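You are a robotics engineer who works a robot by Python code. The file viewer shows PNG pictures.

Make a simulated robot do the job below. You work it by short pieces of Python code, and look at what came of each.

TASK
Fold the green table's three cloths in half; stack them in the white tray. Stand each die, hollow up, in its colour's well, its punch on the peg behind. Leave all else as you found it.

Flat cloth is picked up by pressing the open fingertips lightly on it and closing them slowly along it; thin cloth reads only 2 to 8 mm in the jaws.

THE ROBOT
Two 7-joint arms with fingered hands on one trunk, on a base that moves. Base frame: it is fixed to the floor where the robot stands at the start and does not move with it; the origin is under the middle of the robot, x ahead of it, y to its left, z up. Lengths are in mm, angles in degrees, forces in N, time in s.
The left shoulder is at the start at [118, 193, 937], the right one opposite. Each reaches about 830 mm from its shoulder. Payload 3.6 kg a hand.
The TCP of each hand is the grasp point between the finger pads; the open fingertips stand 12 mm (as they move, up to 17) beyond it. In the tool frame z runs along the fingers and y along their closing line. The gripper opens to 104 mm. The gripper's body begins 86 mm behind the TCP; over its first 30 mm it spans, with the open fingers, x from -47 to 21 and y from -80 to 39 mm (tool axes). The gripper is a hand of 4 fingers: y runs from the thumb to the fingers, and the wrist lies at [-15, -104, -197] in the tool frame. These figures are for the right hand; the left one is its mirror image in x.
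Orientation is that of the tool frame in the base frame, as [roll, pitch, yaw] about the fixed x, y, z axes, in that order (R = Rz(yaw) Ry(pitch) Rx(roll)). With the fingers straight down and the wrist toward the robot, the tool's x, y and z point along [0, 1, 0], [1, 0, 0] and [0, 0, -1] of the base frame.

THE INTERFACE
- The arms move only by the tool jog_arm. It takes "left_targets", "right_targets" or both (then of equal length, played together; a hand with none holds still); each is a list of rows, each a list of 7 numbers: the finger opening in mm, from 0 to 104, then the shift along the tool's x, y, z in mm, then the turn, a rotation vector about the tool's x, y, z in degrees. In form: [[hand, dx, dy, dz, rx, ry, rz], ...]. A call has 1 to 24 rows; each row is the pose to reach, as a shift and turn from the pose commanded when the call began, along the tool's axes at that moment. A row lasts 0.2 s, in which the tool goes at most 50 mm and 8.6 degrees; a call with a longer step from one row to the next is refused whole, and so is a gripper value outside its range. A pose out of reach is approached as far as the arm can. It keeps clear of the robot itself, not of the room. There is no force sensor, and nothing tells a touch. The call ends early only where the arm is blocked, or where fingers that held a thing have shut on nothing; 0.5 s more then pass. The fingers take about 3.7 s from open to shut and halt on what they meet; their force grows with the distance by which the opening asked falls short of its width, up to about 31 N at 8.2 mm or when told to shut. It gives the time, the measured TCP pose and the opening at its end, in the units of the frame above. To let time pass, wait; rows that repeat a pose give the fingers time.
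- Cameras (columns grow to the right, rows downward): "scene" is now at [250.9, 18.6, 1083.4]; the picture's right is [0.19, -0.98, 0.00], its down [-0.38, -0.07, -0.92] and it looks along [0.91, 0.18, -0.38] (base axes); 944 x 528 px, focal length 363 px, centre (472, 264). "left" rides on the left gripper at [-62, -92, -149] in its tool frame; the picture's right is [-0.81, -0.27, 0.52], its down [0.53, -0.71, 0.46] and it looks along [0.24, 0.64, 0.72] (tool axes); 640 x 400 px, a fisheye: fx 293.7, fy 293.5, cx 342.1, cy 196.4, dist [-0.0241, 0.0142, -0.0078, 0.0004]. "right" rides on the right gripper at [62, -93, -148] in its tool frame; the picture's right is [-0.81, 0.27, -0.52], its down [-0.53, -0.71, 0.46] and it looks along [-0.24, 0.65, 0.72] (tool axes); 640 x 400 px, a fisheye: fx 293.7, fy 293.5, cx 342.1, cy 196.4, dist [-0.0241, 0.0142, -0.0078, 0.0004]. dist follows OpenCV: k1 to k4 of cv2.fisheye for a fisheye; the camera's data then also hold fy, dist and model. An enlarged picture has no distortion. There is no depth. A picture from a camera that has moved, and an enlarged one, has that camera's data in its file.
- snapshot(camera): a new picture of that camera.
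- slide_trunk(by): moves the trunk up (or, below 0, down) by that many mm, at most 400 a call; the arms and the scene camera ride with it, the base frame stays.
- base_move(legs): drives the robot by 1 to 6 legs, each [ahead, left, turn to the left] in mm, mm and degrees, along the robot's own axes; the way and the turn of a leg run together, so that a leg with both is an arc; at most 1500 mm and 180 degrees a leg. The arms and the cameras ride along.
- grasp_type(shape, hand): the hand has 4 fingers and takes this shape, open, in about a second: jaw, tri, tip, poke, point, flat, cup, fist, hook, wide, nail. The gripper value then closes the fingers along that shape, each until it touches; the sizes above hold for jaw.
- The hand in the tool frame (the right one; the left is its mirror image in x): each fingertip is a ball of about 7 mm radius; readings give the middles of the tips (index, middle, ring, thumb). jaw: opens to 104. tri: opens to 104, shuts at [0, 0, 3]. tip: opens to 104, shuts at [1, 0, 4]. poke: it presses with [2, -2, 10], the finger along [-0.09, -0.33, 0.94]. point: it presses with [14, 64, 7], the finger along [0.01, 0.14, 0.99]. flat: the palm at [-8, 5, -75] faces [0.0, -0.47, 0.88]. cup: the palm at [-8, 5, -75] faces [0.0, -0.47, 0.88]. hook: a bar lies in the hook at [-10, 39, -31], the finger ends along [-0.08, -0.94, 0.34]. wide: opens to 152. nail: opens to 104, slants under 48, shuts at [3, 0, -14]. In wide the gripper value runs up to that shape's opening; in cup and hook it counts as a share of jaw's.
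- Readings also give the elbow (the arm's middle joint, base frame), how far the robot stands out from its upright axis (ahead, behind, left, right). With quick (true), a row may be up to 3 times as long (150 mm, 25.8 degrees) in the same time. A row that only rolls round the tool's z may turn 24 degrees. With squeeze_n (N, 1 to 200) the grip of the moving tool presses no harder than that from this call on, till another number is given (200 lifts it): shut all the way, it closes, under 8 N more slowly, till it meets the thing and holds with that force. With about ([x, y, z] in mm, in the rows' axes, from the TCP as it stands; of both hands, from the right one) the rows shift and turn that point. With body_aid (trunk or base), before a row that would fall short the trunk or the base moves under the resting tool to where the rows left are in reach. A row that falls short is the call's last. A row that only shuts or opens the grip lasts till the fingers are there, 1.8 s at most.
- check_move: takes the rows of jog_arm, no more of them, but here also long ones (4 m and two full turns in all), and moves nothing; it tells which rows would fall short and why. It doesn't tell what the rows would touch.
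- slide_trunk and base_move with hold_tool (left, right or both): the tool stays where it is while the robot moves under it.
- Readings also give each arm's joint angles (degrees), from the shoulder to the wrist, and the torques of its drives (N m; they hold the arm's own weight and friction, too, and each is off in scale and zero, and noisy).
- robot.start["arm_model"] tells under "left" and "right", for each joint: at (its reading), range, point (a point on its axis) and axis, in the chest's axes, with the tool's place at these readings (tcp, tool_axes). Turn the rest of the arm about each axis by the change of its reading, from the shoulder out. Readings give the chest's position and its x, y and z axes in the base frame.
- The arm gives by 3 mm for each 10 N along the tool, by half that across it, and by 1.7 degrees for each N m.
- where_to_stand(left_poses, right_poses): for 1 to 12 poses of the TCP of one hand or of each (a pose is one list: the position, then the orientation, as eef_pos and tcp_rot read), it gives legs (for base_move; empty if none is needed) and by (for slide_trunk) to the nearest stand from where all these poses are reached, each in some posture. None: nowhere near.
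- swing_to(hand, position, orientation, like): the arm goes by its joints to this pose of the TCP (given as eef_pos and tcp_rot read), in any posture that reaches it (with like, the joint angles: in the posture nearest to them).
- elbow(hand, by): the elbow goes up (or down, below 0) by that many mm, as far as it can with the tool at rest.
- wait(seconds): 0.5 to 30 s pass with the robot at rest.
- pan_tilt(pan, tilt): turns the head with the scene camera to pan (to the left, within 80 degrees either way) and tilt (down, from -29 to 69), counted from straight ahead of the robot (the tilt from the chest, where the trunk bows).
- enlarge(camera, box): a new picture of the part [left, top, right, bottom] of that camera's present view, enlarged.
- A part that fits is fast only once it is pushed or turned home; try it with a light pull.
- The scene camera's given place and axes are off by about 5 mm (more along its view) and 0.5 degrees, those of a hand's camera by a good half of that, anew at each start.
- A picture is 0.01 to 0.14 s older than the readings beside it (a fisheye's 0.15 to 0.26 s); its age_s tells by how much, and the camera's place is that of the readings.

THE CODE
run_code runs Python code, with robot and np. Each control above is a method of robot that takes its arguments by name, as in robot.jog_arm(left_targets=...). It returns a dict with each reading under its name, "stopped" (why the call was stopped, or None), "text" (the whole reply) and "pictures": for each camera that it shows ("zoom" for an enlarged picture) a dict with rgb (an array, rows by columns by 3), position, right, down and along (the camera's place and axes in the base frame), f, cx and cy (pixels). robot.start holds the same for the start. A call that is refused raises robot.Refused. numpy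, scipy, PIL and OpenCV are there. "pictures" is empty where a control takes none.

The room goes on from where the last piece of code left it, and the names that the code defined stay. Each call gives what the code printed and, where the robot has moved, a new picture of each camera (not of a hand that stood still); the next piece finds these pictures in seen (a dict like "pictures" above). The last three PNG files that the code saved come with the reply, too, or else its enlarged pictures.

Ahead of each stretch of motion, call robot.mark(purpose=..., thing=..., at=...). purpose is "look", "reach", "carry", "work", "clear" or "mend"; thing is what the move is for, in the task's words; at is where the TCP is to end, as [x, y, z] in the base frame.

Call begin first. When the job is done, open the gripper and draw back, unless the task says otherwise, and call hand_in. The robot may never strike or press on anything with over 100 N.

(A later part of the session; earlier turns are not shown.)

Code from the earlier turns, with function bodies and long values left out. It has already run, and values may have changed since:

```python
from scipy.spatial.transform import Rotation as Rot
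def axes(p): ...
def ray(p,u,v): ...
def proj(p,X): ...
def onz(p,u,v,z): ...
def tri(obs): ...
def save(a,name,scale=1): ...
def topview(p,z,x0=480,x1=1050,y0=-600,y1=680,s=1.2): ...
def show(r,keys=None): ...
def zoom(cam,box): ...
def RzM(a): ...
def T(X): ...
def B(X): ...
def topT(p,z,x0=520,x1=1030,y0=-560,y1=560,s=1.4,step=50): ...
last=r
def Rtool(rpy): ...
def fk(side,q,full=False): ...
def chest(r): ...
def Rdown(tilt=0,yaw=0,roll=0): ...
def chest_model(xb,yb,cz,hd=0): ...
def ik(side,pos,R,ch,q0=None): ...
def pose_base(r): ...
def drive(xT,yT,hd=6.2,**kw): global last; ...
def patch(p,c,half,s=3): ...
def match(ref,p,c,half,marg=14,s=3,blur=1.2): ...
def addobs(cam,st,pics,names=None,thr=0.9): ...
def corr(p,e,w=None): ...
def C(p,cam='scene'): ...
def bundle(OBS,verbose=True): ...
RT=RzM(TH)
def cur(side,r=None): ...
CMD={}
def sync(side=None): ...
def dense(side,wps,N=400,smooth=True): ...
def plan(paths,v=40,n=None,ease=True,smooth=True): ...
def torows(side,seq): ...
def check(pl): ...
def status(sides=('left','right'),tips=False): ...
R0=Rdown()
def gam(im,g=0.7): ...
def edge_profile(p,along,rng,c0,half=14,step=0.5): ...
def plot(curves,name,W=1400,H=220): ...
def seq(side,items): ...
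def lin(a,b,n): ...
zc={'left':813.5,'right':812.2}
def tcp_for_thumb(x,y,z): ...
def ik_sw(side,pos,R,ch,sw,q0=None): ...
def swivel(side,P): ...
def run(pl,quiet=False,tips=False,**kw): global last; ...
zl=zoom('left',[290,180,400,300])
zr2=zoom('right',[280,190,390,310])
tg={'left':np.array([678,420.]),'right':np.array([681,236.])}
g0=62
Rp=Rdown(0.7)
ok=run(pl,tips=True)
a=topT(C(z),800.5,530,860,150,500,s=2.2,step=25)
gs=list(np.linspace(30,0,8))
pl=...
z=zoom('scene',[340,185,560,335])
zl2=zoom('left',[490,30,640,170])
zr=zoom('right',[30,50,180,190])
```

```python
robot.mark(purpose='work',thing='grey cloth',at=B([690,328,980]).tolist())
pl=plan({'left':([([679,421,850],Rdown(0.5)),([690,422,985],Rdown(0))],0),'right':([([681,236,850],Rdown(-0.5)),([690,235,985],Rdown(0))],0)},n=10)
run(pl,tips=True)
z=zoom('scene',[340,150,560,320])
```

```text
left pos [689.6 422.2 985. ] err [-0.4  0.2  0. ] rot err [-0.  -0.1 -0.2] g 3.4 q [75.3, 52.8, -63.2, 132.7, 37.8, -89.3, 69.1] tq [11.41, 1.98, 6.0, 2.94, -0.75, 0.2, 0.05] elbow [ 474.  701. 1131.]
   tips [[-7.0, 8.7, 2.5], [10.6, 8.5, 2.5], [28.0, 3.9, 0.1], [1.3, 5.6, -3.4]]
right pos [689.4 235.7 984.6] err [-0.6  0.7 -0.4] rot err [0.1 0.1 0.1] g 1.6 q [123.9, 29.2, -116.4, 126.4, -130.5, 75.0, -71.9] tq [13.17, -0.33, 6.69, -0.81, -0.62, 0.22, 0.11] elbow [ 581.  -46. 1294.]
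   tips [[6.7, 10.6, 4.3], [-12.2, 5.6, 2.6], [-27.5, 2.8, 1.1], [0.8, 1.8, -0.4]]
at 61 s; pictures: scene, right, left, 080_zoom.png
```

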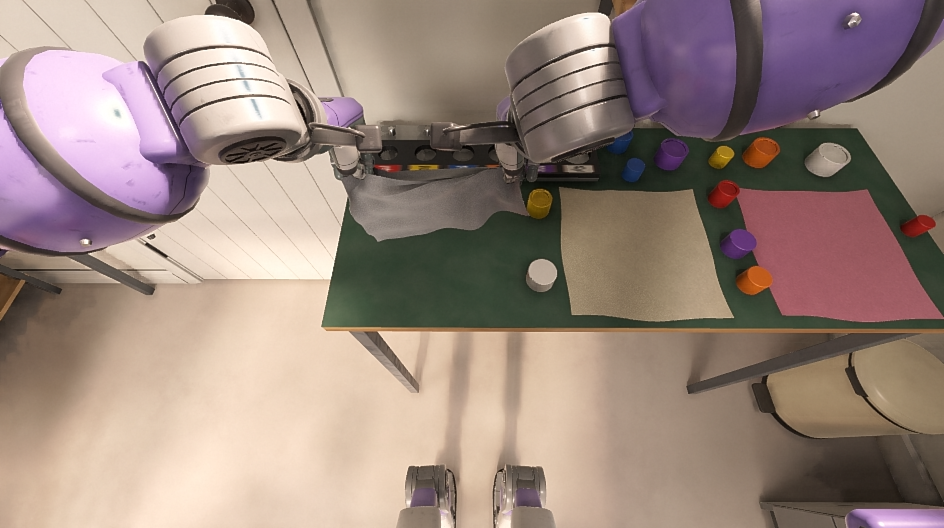

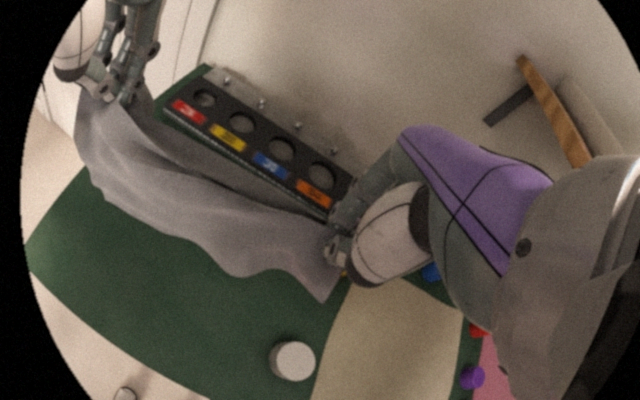

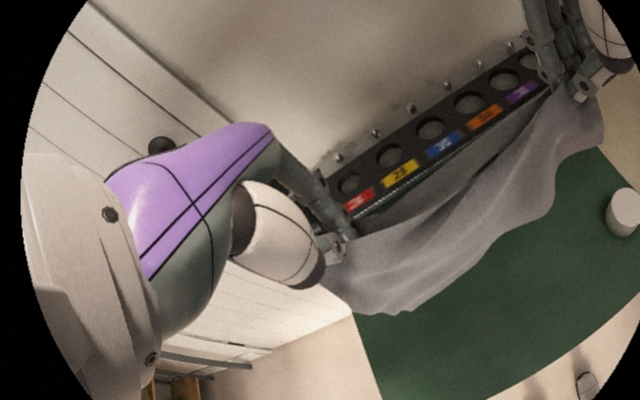

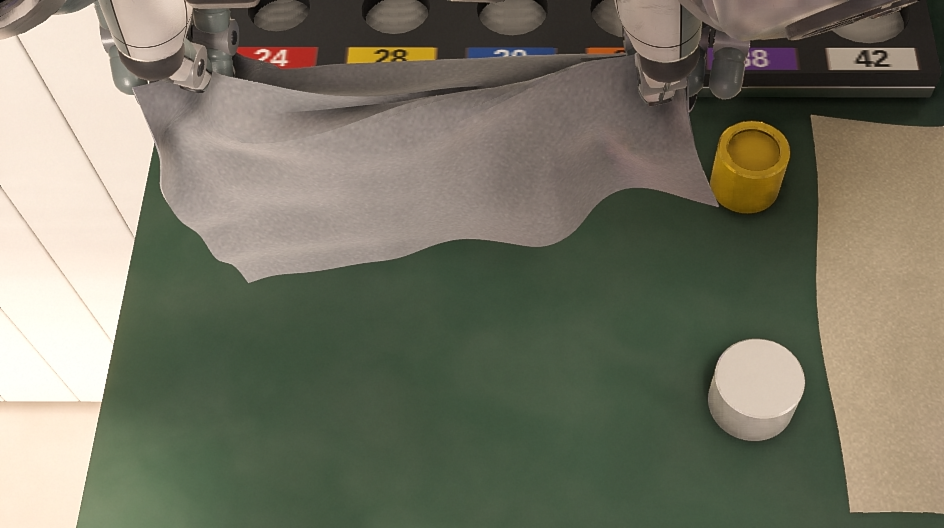

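```python
P5=dict(seen); zz=C(z); Lc=C(P5['left'],'left'); Rc=C(P5['right'],'right')
for n,o in dict(FR=[(zz,718,206),(Rc,323,303),(Lc,602,143)],FL=[(zz,249,283),(Lc,369,314)],mid=[(zz,545,247),(Lc,540,218),(Rc,240,277)],notch=[(zz,635,188),(Lc,560,165),(Rc,278,267)]).items():
    X,e=tri(o); print(n,T(X),e)
zl=zoom('left',[300,40,640,340]); zr=zoom('right',[40,60,380,330]); save(np.hstack([gam(zl['rgb']),gam(zr['rgb'])]),'b.png')
z2=zoom('scene',[470,150,560,230]); z3=zoom('scene',[330,150,430,250]); save(gam(z2['rgb']),'a.png'); save(gam(z3['rgb']),'c.png')
```

```text
FR [681.91 201.36 911.  ] [0.35 0.56 0.51]
FL [674.4  443.18 872.17] [19.95 19.95]
mid [677.85 278.34 877.71] [3.72 5.55 7.33]
notch [698.07 242.78 898.04] [5.47 1.73 4.33]
at 62 s; pictures: b.png, a.png, c.png
```

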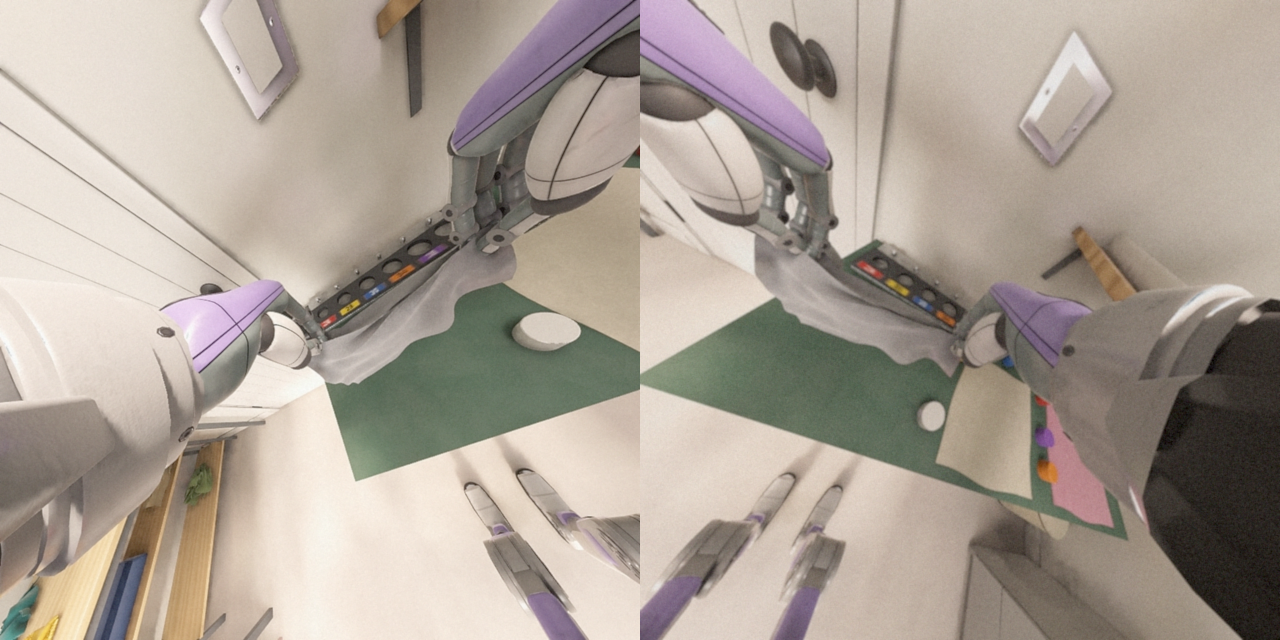

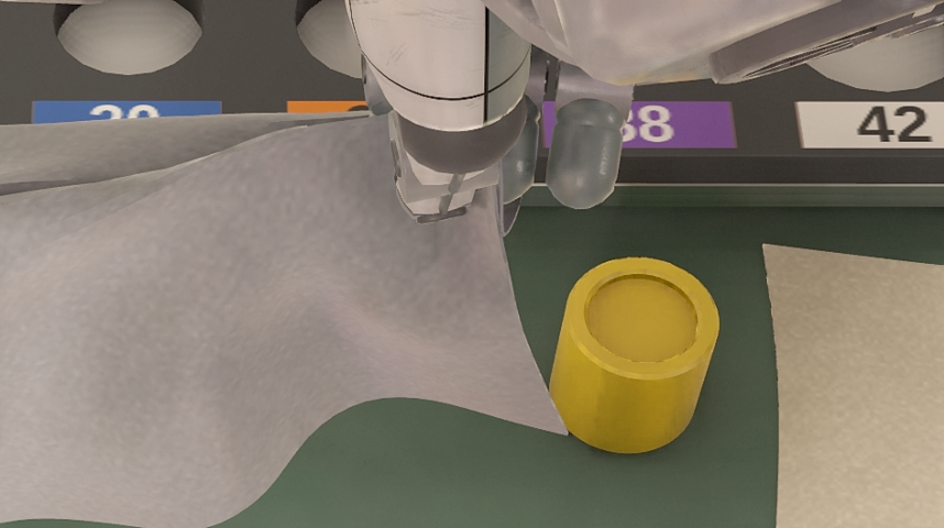

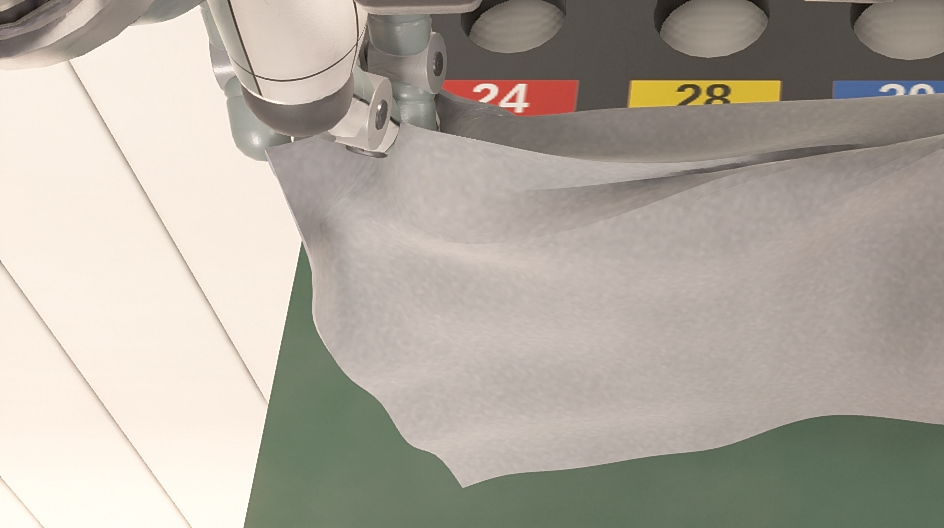

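```python
robot.mark(purpose='mend',thing='grey cloth',at=B([765,340,818]).tolist())
def both(pts,yl,yr,g,R=None):
    return {'left':([([x,yl,z],R if R is not None else Rdown(t)) for x,z,t in pts],g),'right':([([x,yr,z],R if R is not None else Rdown(t)) for x,z,t in pts],g)}
pl=plan(both([(628,955,0),(650,930,0),(765,820,0)],435,246,0),v=22)
print(len(pl['left'])); r=check(pl)
if 'every row' in r['text']:
    run(pl,tips=True)
    z=zoom('scene',[340,150,560,330]); save(topT(C(z),800.5,530,860,150,500,s=2.4,step=25),'a.png')
```

```text
16
check: every row is in reach
left fingertips at the last pose, as now bent (base frame): [[723.0, 509.0, 817.0], [721.0, 527.0, 817.0], [715.0, 544.0, 820.0], [719.0, 517.0, 823.0]]
right fingertips at the last pose, as now bent (base frame): [[744.0, 335.0, 816.0], [741.0, 317.0, 817.0], [739.0, 301.0, 819.0], [734.0, 329.0, 820.0]]
left pos [764.8 434.9 820.4] err [-0.2 -0.1  0.4] rot err [-0.1  0.2 -0.2] g 3.4 q [65.4, 44.0, -71.5, 100.9, 23.4, -62.1, 64.3] tq [12.82, 2.47, 6.15, 4.45, -0.66, 0.17, 0.1] elbow [ 475.  665. 1075.]
   tips [[-7.0, 8.7, 2.5], [10.6, 8.5, 2.5], [28.0, 3.9, 0.1], [1.3, 5.6, -3.4]]
right pos [764.3 247.3 819.7] err [-0.7  1.3 -0.3] rot err [0.1 0.1 0.1] g 1.6 q [103.4, 18.6, -123.9, 94.4, -146.0, 57.8, -72.7] tq [15.11, 0.35, 6.46, -0.61, -0.44, 0.07, 0.09] elbow [ 599.    6. 1188.]
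   tips [[6.7, 10.6, 4.3], [-12.2, 5.6, 2.6], [-27.5, 2.8, 1.1], [0.8, 1.8, -0.4]]
at 66 s; pictures: scene, right, left, a.png
```

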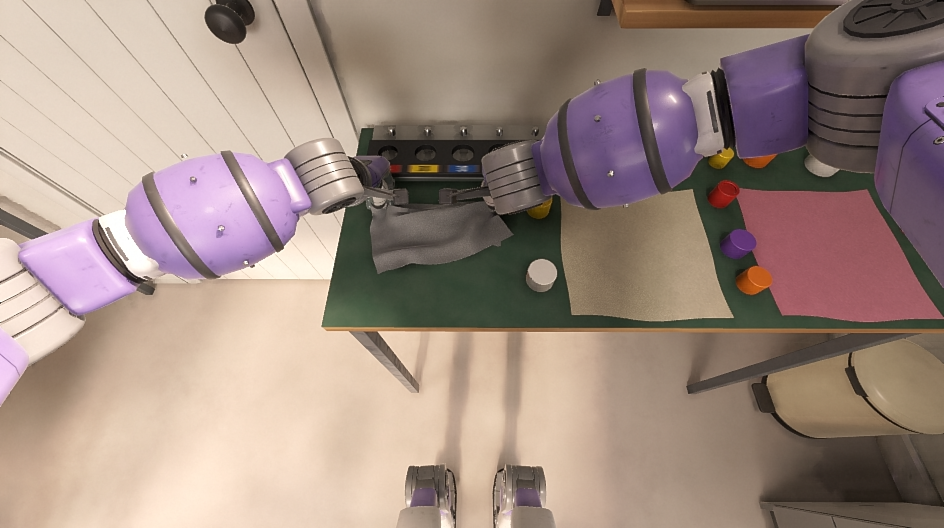

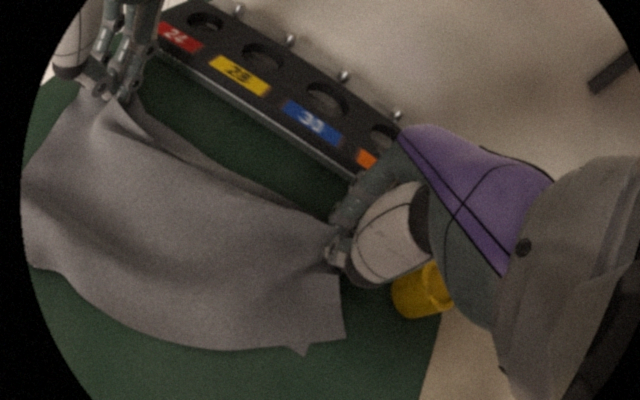

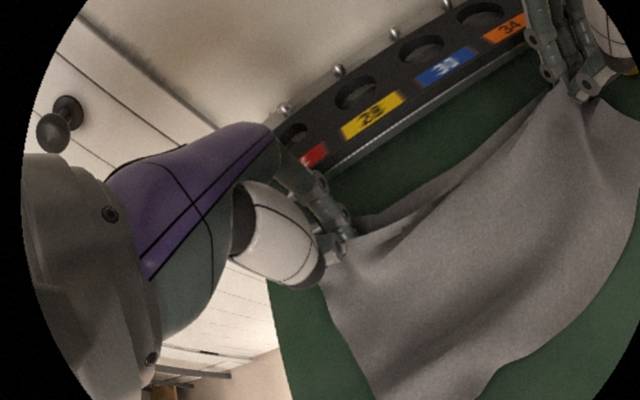

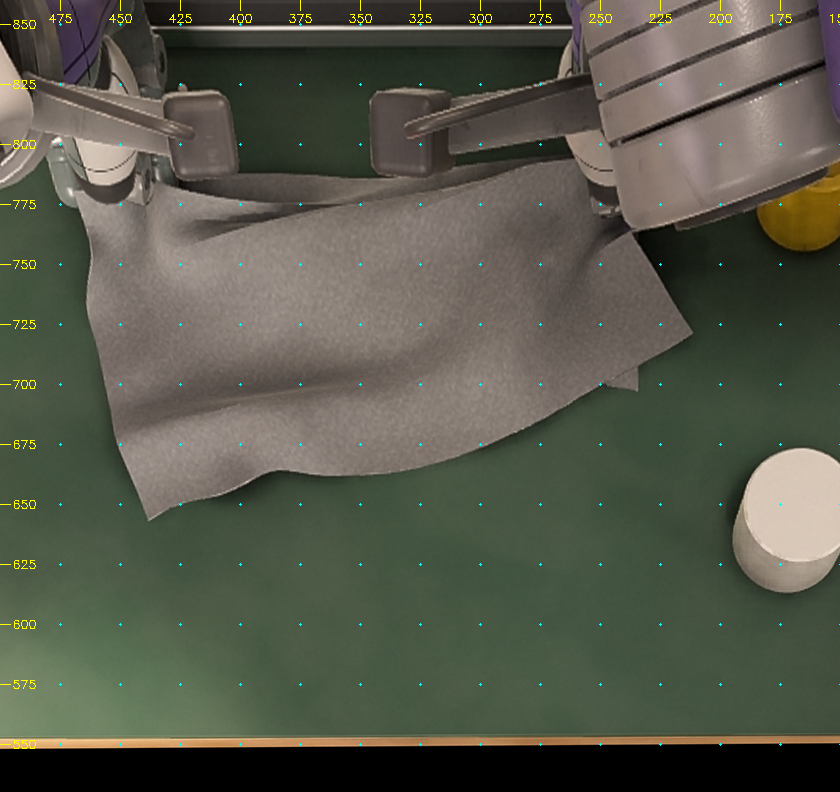

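```python
robot.mark(purpose='mend',thing='grey cloth',at=B([650,297,826]).tolist())
pl={s_:[(CMD[s_][0]+[0,0,3],R0,24)] for s_ in('left','right')}
pl={s_:q+[(q[0][0],R0,36)] for s_,q in pl.items()}
run(pl,quiet=True)
Rt_=Rdown(17); off=Rt_@np.array([0,-57.5,2.0])
pl=plan({'left':([([765,432,865],R0),(tcp_for_thumb(683,340,850),Rt_),(tcp_for_thumb(680,302,830),Rt_)],100),
         'right':([([763,246,870],R0),([725,160,895],R0),([710,110,900],R0)],50)},n=11)
run(pl,tips=True)
z=zoom('scene',[340,150,560,330]); save(topT(C(z),800.5,530,860,150,500,s=2.4,step=25),'a.png')
```

```text
left pos [734.9 302.4 848.4] err [ 0.5  0.4 -0.3] rot err [-0.2  0.   0. ] g 96.3 q [60.0, 28.5, -77.5, 109.5, -8.6, -78.7, 80.6] tq [11.35, -0.93, 4.96, 5.69, -0.94, 0.04, 0.07] elbow [ 485.  591. 1022.]
   tips [[-6.1, 56.2, 3.2], [10.4, 56.1, 4.0], [28.2, 58.4, 1.2], [0.7, -58.3, 2.0]]
right pos [709.9 110.6 899.9] err [-0.1  0.6 -0.1] rot err [0.1 0.  0.1] g 49.0 q [113.8, 50.6, -123.9, 123.0, -149.0, 60.4, -83.1] tq [11.61, -0.75, 6.45, 0.42, -0.45, 0.03, 0.15] elbow [ 519. -143. 1236.]
   tips [[6.3, 32.4, 4.2], [-10.8, 31.9, 3.8], [-28.3, 33.2, -0.2], [0.3, -32.2, 2.7]]
at 70 s; pictures: scene, right, left, a.png
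```

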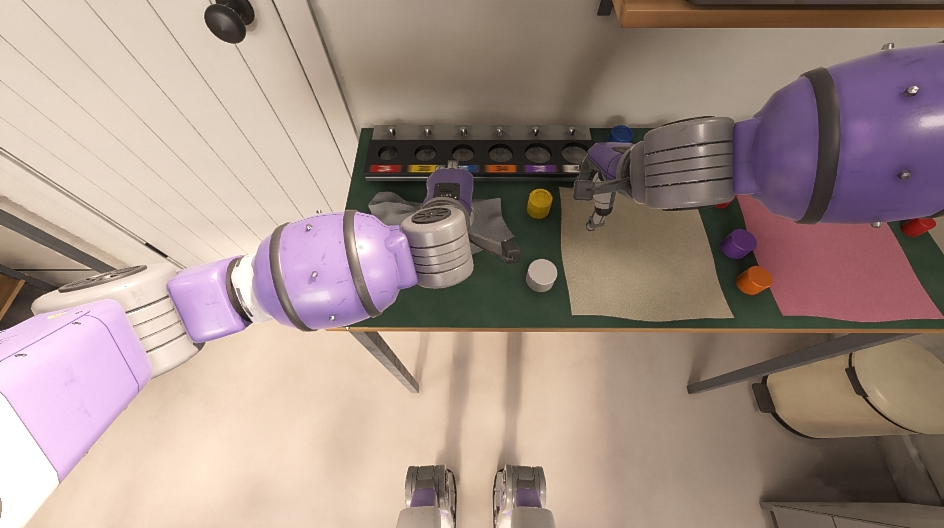

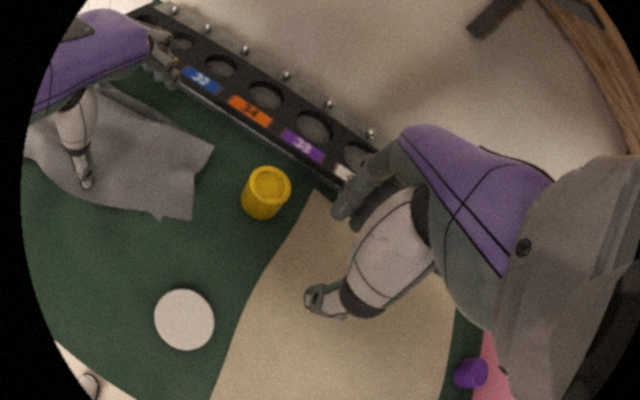

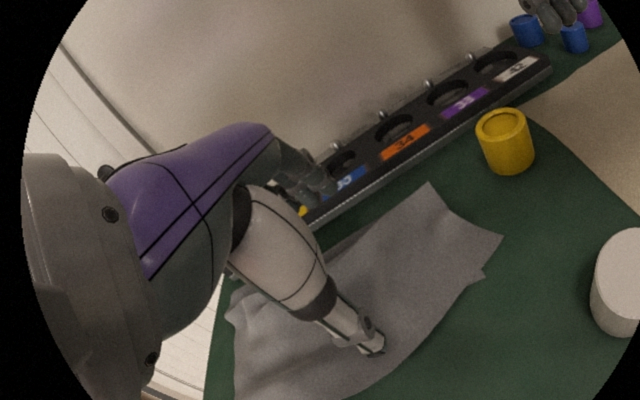

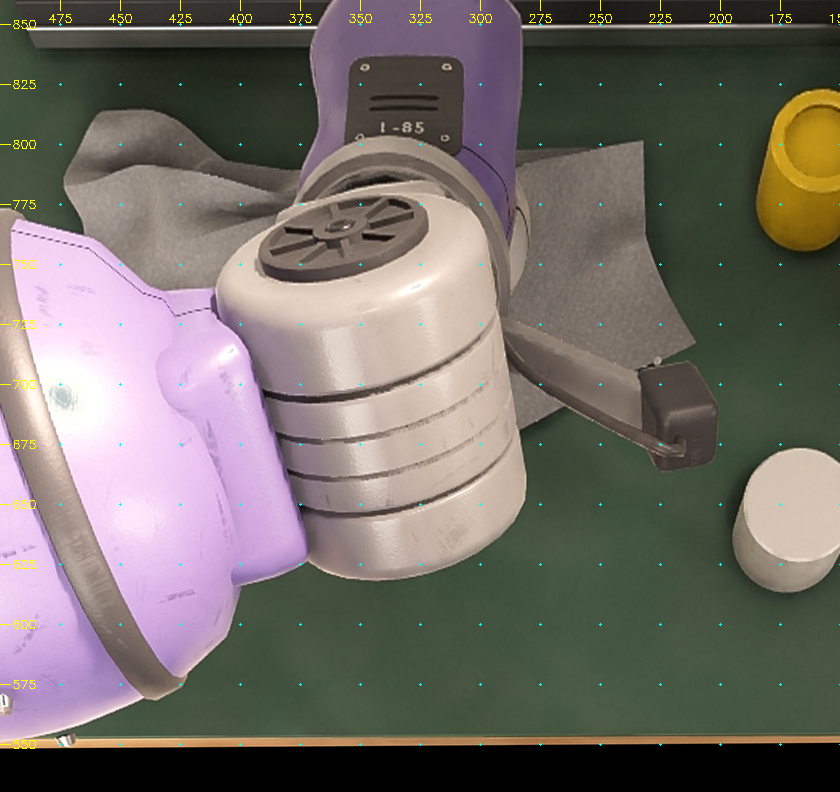

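```python
q=[(tcp_for_thumb(679,302,z_),Rt_,100) for z_ in (818,811,807.5)]
q+=[(tcp_for_thumb(x,302-(679-x)*0.05,807.5),Rt_,100) for x in np.linspace(679,590,10)[1:]]
q+=[q[-1]]
r=check({'left':q})
if 'every row' in r['text']:
    run({'left':q},tips=True)
    z=zoom('scene',[340,150,560,330]); save(topT(C(z),800.5,530,860,150,500,s=2.4,step=25),'a.png')
```

```text
check: every row is in reach
left fingertips at the last pose, as now bent (base frame): [[664.0, 366.0, 840.0], [663.0, 383.0, 839.0], [661.0, 400.0, 842.0], [554.0, 360.0, 807.0]]
left pos [643.9 298.3 826.4] err [-0.5  0.8  0.2] rot err [-0.1  0.1  0.2] g 96.8 q [51.0, 30.2, -83.6, 119.3, -20.3, -86.9, 85.2] tq [8.58, -0.95, 3.49, 6.07, -0.85, -0.01, 0.03] elbow [443. 599. 998.]
   tips [[-6.1, 56.2, 3.2], [10.4, 56.1, 4.0], [28.2, 58.4, 1.2], [0.3, -58.8, 1.1]]
at 72 s; pictures: scene, left, a.png
```

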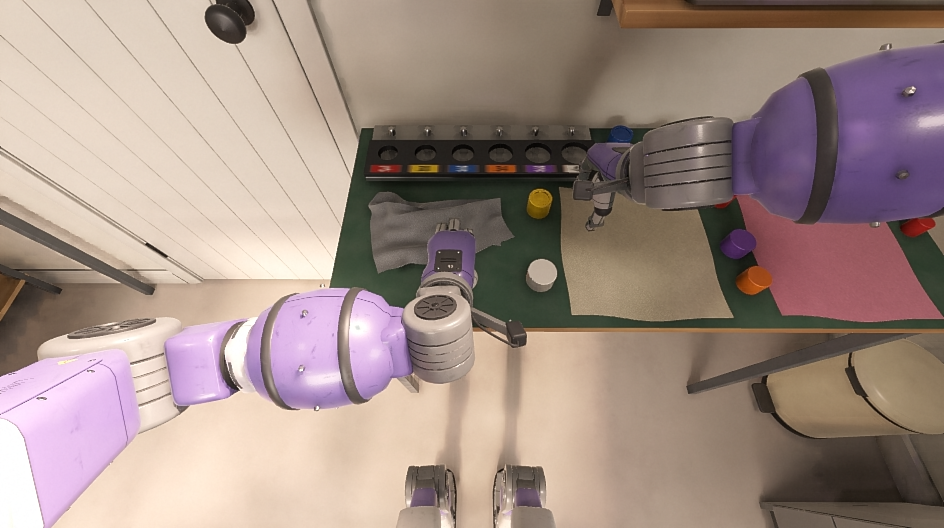

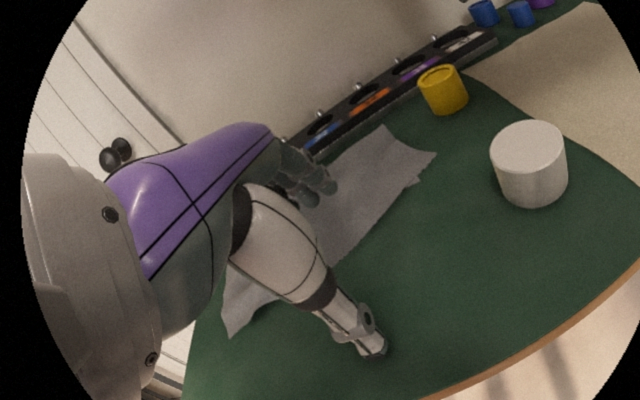

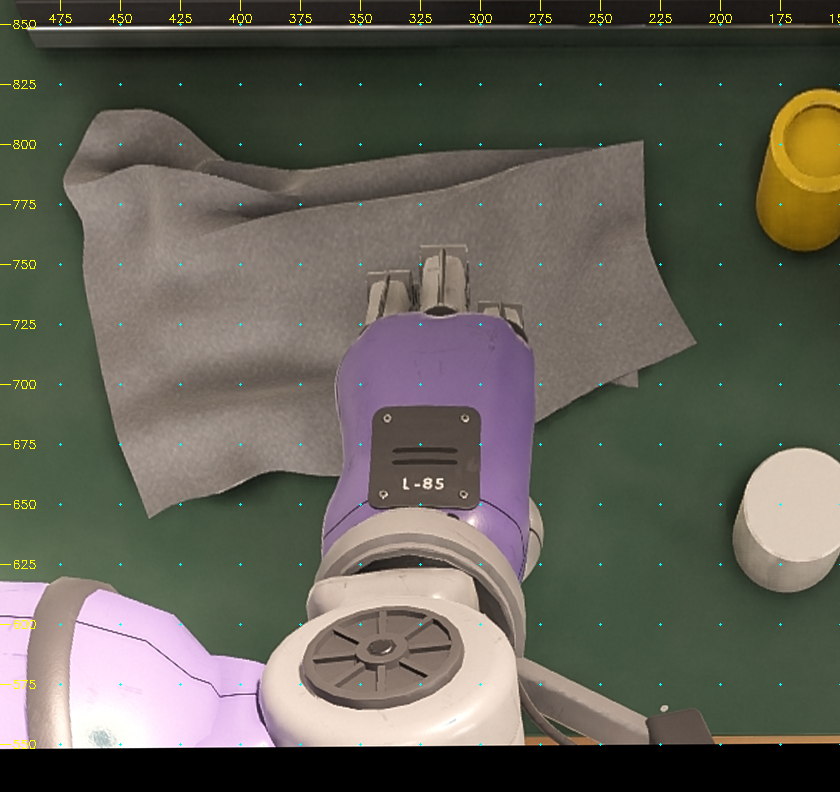

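```python
pl=plan({'left':([(tcp_for_thumb(610,305,830),Rt_),(tcp_for_thumb(675,330,835),Rt_),(tcp_for_thumb(684,332,818),Rt_)],100)},n=6)
q=pl['left']+[(tcp_for_thumb(684,332,z_),Rt_,100) for z_ in (810,806.5,806.5)]
q+=[(tcp_for_thumb(x,332-(684-x)*0.1,806.5),Rt_,100) for x in np.linspace(684,592,13)[1:]]
q+=[q[-1]]
run({'left':q},tips=True)
z=zoom('scene',[340,150,560,330]); save(topT(C(z),800.5,530,860,150,500,s=2.4,step=25),'a.png')
```

```text
left pos [647.2 322.8 826.3] err [ 0.8 -0.   1.1] rot err [-0.2  0.1  0.1] g 96.8 q [50.2, 34.7, -82.0, 121.3, -19.8, -84.0, 85.1] tq [6.83, 0.06, 2.31, 5.68, -0.16, -0.09, 0.02] elbow [ 435.  622. 1006.]
   tips [[-6.1, 56.2, 3.2], [10.4, 56.1, 4.0], [28.2, 58.4, 1.2], [-0.4, -58.3, 0.9]]
at 77 s; pictures: scene, left, a.png
```

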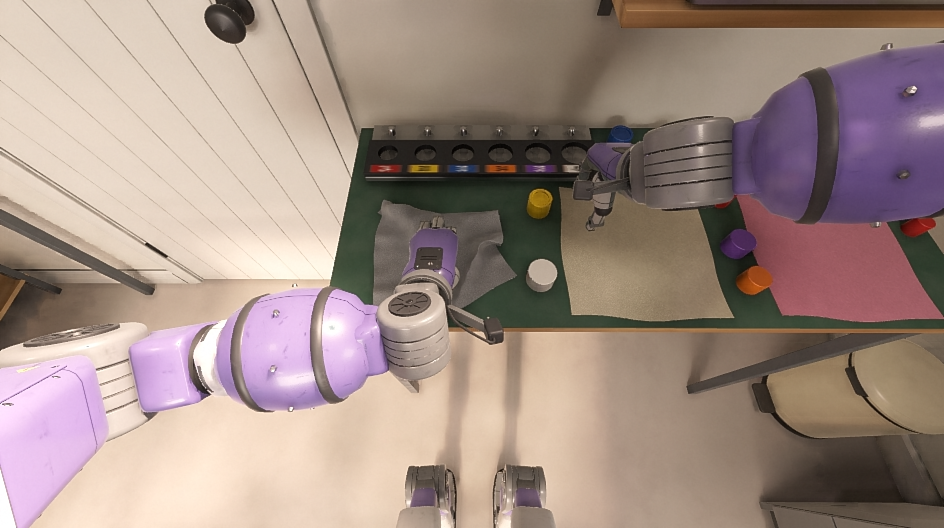

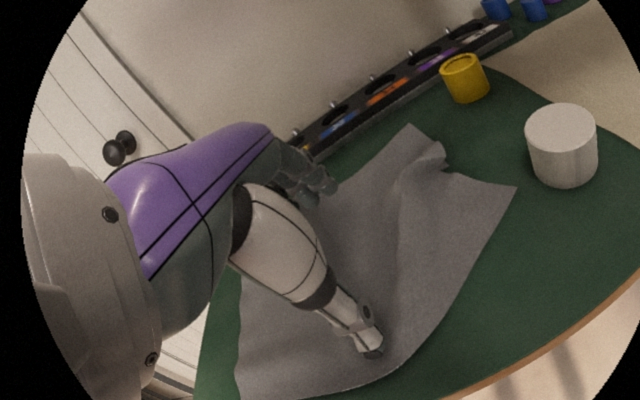

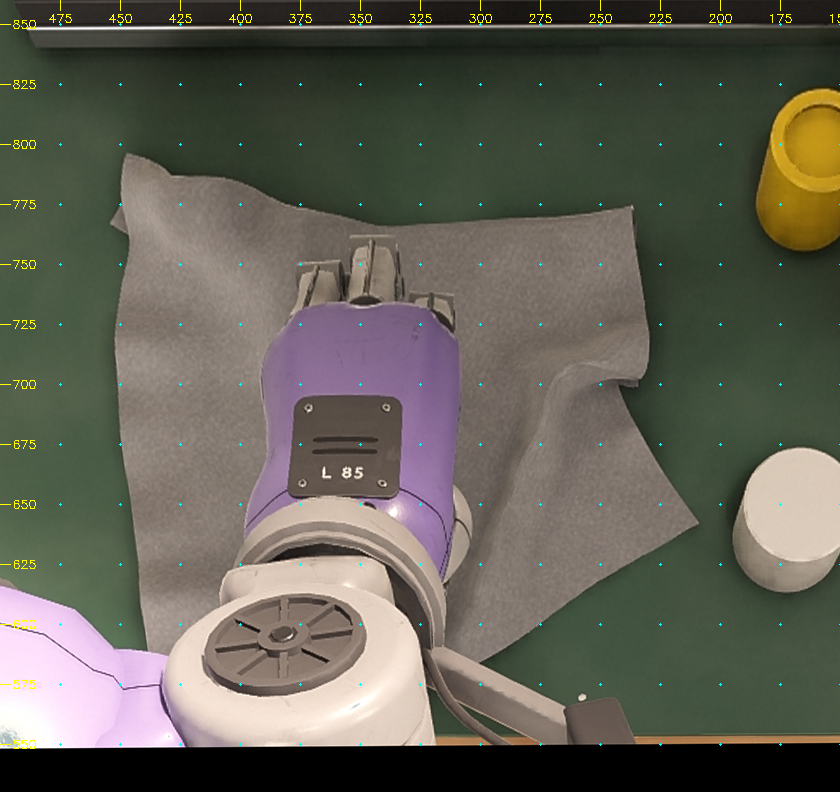

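```python
for xb,cz in[(100,1248),(30,1248),(100,1150),(30,1150),(30,1050)]:
    for yaw in (0,20):
        o=[ik_sw('right',[545,228,808],Rdown(14,yaw),chest_model(xb,276,cz),sw) for sw in (75,100)]
        print(xb,cz,yaw,[x[0].round().astype(int).tolist() for x in o])
    o=ik_sw('left',[545,420,808],Rdown(14,0),chest_model(xb,276,cz),70); print('   left',o[0].round(),o[2].round())
# wrist flip excursion
def flip(q): return np.array([q[0],q[1],q[2],q[3],q[4]+180,-q[5],q[6]+180])
ch=chest_model(100,276,1248)
for pos,tl,yw,sw in[([560,110,1000],0,0,120),([600,100,980],0,20,110),([620,100,960],0,30,100),([640,60,950],10,30,90),([640,60,950],0,20,80)]:
    qa=ik_sw('right',pos,Rdown(tl,yw),ch,sw)[0]; qb=flip(qa)
    pts=np.array([ch[1]@fk('right',qa+(qb-qa)*t)[0]+ch[0] for t in np.linspace(0,1,21)])
    print(pos,tl,yw,qa.round(),'dev',np.linalg.norm(pts-pos,axis=1).max().round(),'min',pts.min(0).round(),'max',pts.max(0).round())
```

```text
100 1248 0 [[68, 33, -96, 112, -187, 79, -84], [90, 27, -122, 112, -178, 80, -62]]
100 1248 20 [[62, 41, -86, 113, -185, 56, -104], [87, 37, -117, 113, -187, 58, -79]]
   left [ 46.  48. -69. 117. -10. -65.  80.] [ 257.  681. 1037.]
30 1248 0 [[70, 30, -89, 99, -181, 69, -90], [90, 26, -116, 99, -174, 68, -69]]
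30 1248 20 [[66, 36, -82, 99, -177, 48, -111], [88, 34, -112, 99, -180, 47, -84]]
   left [ 54.  42. -68. 104.  -3. -59.  75.] [ 225.  659. 1039.]
100 1150 0 [[83, 36, -93, 130, -177, 94, -88], [109, 30, -119, 130, -167, 90, -65]]
100 1150 20 [[77, 46, -84, 131, -174, 70, -108], [107, 42, -117, 131, -174, 68, -83]]
   left [ 58.  53. -65. 136.   1. -80.  75.] [288. 703. 969.]
30 1150 0 [[84, 34, -86, 117, -172, 83, -94], [109, 31, -113, 117, -163, 79, -73]]
30 1150 20 [[80, 42, -79, 118, -166, 62, -115], [107, 40, -112, 118, -167, 57, -90]]
   left [ 66.  49. -64. 123.   8. -73.  71.] [252. 686. 973.]
30 1050 0 [[101, 35, -80, 130, -158, 97, -96], [128, 34, -107, 130, -149, 86, -76]]
30 1050 20 [[97, 45, -74, 131, -152, 75, -116], [128, 44, -108, 131, -151, 64, -94]]
   left [ 84.  52. -59. 136.  22. -87.  69.] [295. 699. 912.]
[560, 110, 1000] 0 0 [ 143.   47. -138.  129. -131.   55.  -83.] dev 186.0 min [490. 110. 993.] max [ 605.  273. 1095.]
[600, 100, 980] 0 20 [ 129.   55. -125.  117. -123.   42. -122.] dev 187.0 min [561. 100. 980.] max [ 682.  238. 1118.]
[620, 100, 960] 0 30 [ 111.   57. -106.  108. -114.   42. -148.] dev 208.0 min [593.  91. 960.] max [ 728.  229. 1131.]
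[640, 60, 950] 10 30 [  86.   65.  -80.  105. -117.   35. -161.] dev 194.0 min [624.  30. 950.] max [ 735.  162. 1125.]
[640, 60, 950] 0 20 [  80.   58.  -67.  104. -123.   57. -152.] dev 259.0 min [624.  35. 950.] max [ 763.  207. 1181.]
at 77 s; pictures: none, as the robot has not moved
```

```python
robot.mark(purpose='mend',thing='right wrist posture for the cloths',at=B([600,110,960]).tolist())
pl=plan({'left':([(CMD['left'][0]+[3,3,30],Rt_),([715,440,885],Rdown(5))],55),'right':([([705,95,930],R0),([700,60,985],R0)],55)},n=7)
ok=run(pl)
if ok:
    drive(100,276); sync()
    ch=chest_model(*T(np.r_[pose_base(last)[:2],0])[:2],1248)
    qa=ik_sw('right',[600,110,960],Rdown(0,20),ch,100)[0]; qb=flip(qa); print(qb)
    def rpyB(R): return Rot.from_matrix(RT@R).as_euler('xyz',degrees=True).tolist()
    try:
        r=robot.swing_to(hand='right',position=B([600,110,960]).tolist(),orientation=rpyB(Rdown(0,20)),like=qb.tolist()); last=r; print(r['stopped']); sync('right'); status()
    except robot.Refused as e: print('refused',e)
```

```text
left pos [715.7 439.9 885.5] err [ 0.7 -0.1  0.5] rot err [-0.   0.  -0.2] g 54.4 q [62.3, 53.3, -67.6, 122.3, 18.4, -71.6, 70.0] tq [10.62, 2.52, 5.78, 4.58, -0.75, 0.21, 0.09] elbow [ 443.  701. 1093.]
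right pos [699.9  60.8 984.7] err [-0.1  0.8 -0.3] rot err [-0.   0.1  0.1] g 54.3 q [128.3, 64.8, -123.2, 130.7, -134.2, 60.8, -99.2] tq [10.19, -2.88, 6.85, -0.43, -0.52, -0.15, 0.14] elbow [ 453. -190. 1273.]
base [102.37 275.66] 6.6 None
[ 111.6    57.45 -107.16  116.37   52.34  -49.26   54.7 ]
None
left pos [566.3 441.  884.9] err [ 0.3 -0.1 -0.4] rot err [0. 0. 0.] g 54.4 q [62.2, 53.2, -67.7, 122.2, 18.2, -71.6, 70.1] tq [11.25, 3.22, 5.9, 4.31, -0.66, 0.25, 0.04] elbow [ 293.  701. 1093.]
right pos [599.4 110.1 960.3] err [0. 0. 0.] rot err [0. 0. 0.] g 54.3 q [107.7, 58.1, -102.5, 116.5, 52.1, -51.5, 53.3] tq [12.61, 0.69, 7.74, -0.04, -0.23, 0.38, 0.07] elbow [ 341. -167. 1225.]
at 85 s; pictures: scene, right, left
```

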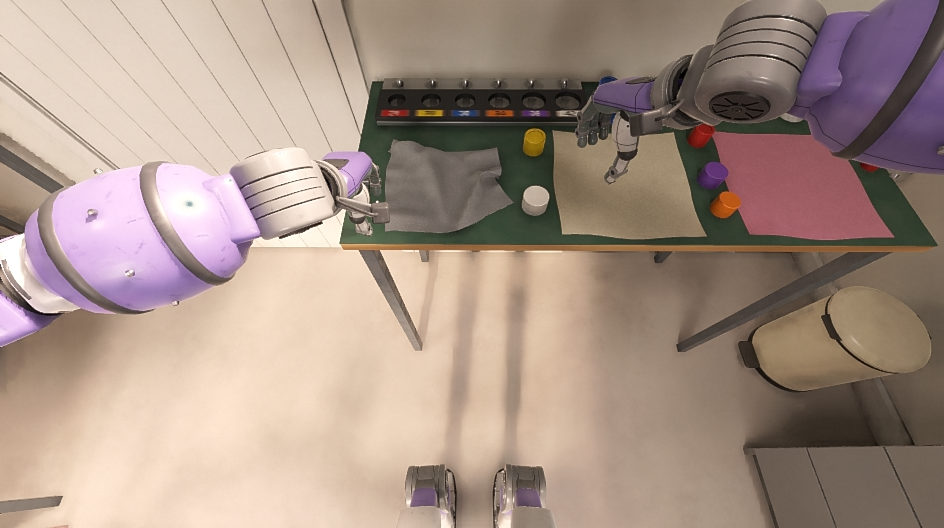

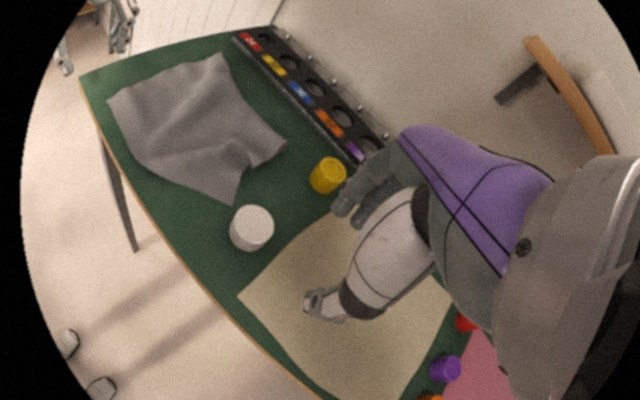

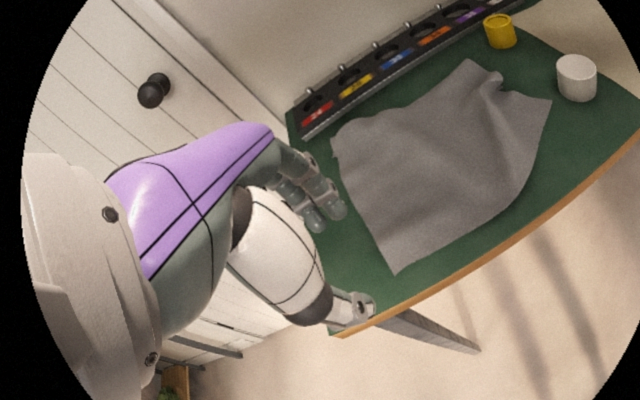

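```python
P6=dict(seen)
z=zoom('scene',[335,125,565,260]); zL=zoom('left',[330,170,560,340])
a=topT(C(z),801,520,860,150,520,s=2.3,step=25); b=topT(C(P6['left'],'left'),801,520,860,150,520,s=2.3,step=25)
save(np.hstack([a,gam(b)]),'a.png'); save(z['rgb'],'b.png')
```

```text
at 85 s; pictures: a.png, b.png
```

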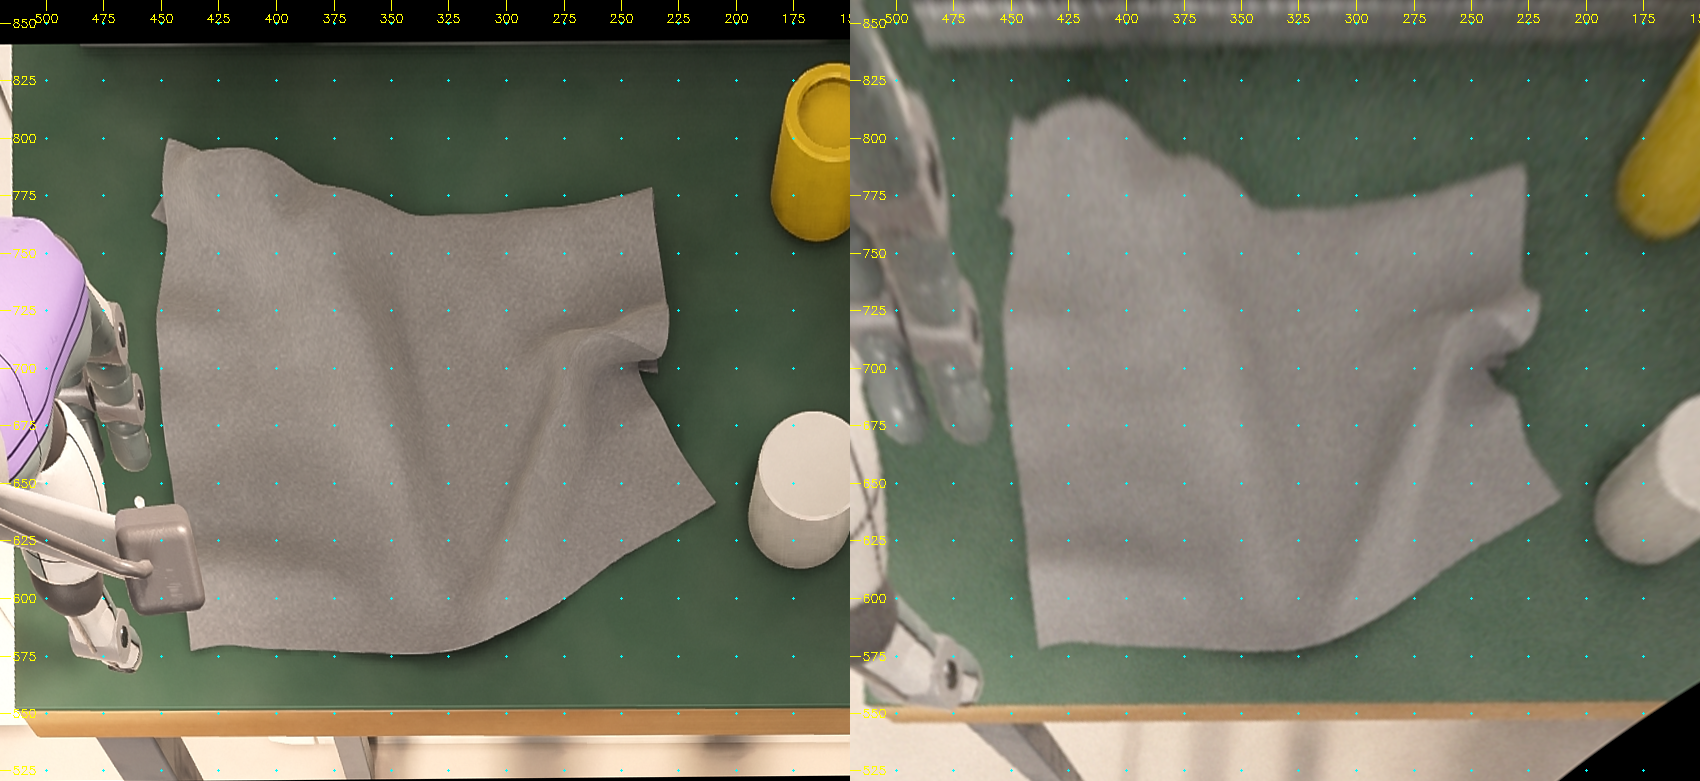

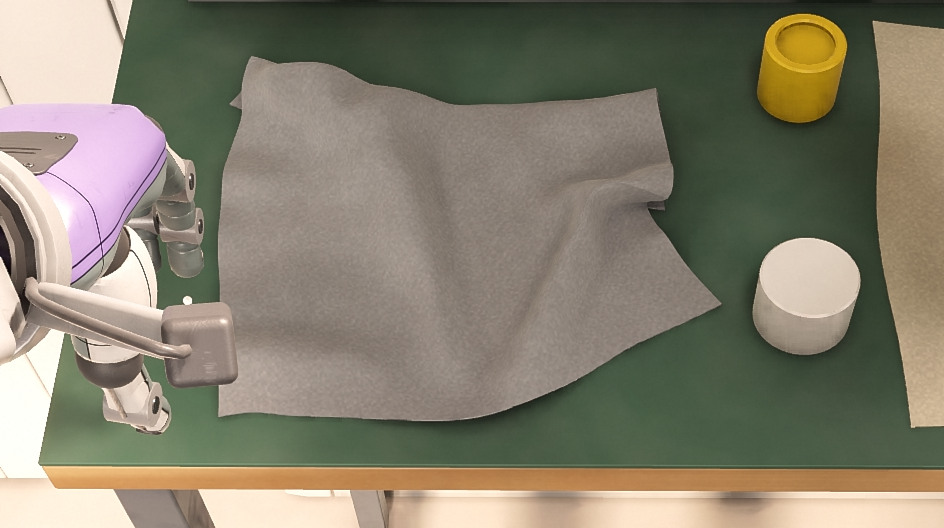

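```python
def tcpF(F,R,g): return np.array(F,float)-R@np.array([0,g/2+7.5,4.0])
zF={'left':809.5,'right':808.3}
g0=55
def rowF(F,tilt,yaw,g): R=Rdown(tilt,yaw); return (tcpF(F,R,g),R,g)
robot.mark(purpose='reach',thing='grey cloth',at=B([590,325,812]).tolist())
FL0=np.array([604.5,411]);FR0=np.array([649.5,249])
pl=plan({'left':([rowF([604,425,860],-2,0,g0)[:2],rowF([*FL0,zF['left']+14],-3,0,g0)[:2]],g0),
         'right':([rowF([648,225,880],-5,29,g0)[:2],rowF([*FR0,zF['right']+14],-6,31,g0)[:2]],g0)},v=35)
for dz in (4,-1,-3.5):
    pl['left'].append(rowF([*FL0,zF['left']+dz],-3,0,g0)); pl['right'].append(rowF([*FR0,zF['right']+dz],-6,31,g0))
check(pl); ok=run(pl,tips=True)
if ok:
    robot.mark(purpose='work',thing='grey cloth',at=B([526,318,812]).tolist())
    FL1=np.array([562,411]);FR1=np.array([562,225]); fr=np.linspace(0,1,11)[1:]
    pl={'left':[rowF([*(FL0+(FL1-FL0)*f),zF['left']-3],-3+5*f,0,g0) for f in fr],
        'right':[rowF([*(FR0+(FR1-FR0)*f),zF['right']-3],-6+8*max(0,2*f-1),31*(1-f),g0) for f in fr]}
    run(pl,tips=True)
    z=zoom('scene',[335,150,565,285]); save(topT(C(z),801,480,820,150,520,s=2.3,step=25),'a.png')
```

```text
check: every row is in reach
left fingertips at the last pose, as now bent (base frame): [[557.0, 468.0, 806.0], [555.0, 485.0, 806.0], [554.0, 502.0, 810.0], [487.0, 466.0, 810.0]]
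right fingertips at the last pose, as now bent (base frame): [[616.0, 323.0, 805.0], [626.0, 310.0, 805.0], [637.0, 296.0, 809.0], [564.0, 276.0, 813.0]]
left pos [570.5 410.9 814.6] err [ 0.8 -0.1  2.8] rot err [-0.1 -0.5  0.1] g 54.4 q [60.5, 43.1, -70.2, 108.1, 20.1, -69.2, 67.3] tq [9.3, 1.16, 3.8, 3.4, -0.04, 0.17, 0.0] elbow [ 312.  661. 1059.]
   tips [[-6.2, 33.8, 5.0], [10.4, 33.4, 2.9], [27.5, 34.6, 0.2], [0.1, -35.9, 2.9]]
right pos [620.4 232.4 814.5] err [0.4 1.1 2.1] rot err [ 0.3 -0.3  0.1] g 54.0 q [92.7, 29.7, -105.7, 88.3, 48.2, -41.6, 49.4] tq [12.65, 0.73, 5.98, 1.06, -0.05, 0.19, 0.14] elbow [ 420.  -47. 1147.]
   tips [[6.3, 33.5, 4.6], [-10.8, 34.5, 2.9], [-27.0, 35.7, 0.4], [-0.4, -34.7, 2.9]]
left pos [530.  410.7 812.2] err [ 3.1 -0.3  2.9] rot err [ 0.2 -0.6 -0.2] g 54.8 q [54.7, 47.2, -72.5, 117.8, 7.8, -70.7, 75.0] tq [6.69, 2.71, 2.08, 4.64, 0.74, -0.25, 0.02] elbow [ 284.  678. 1054.]
   tips [[-5.5, 34.9, 4.5], [10.2, 33.9, 3.6], [27.5, 34.6, 0.2], [0.1, -35.9, 2.9]]
right pos [528.3 225.8 810.2] err [1.4 0.8 2.1] rot err [ 0.4 -0.5  0.2] g 55.9 q [79.0, 33.4, -102.2, 113.5, 12.1, -77.4, 98.1] tq [9.23, 0.62, 4.57, 2.15, 0.36, -0.18, 0.08] elbow [ 384.  -65. 1091.]
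   tips [[6.3, 33.5, 4.6], [-11.5, 36.5, 3.7], [-27.0, 35.7, 0.4], [-0.4, -34.7, 2.9]]
at 90 s; pictures: scene, right, left, a.png
```

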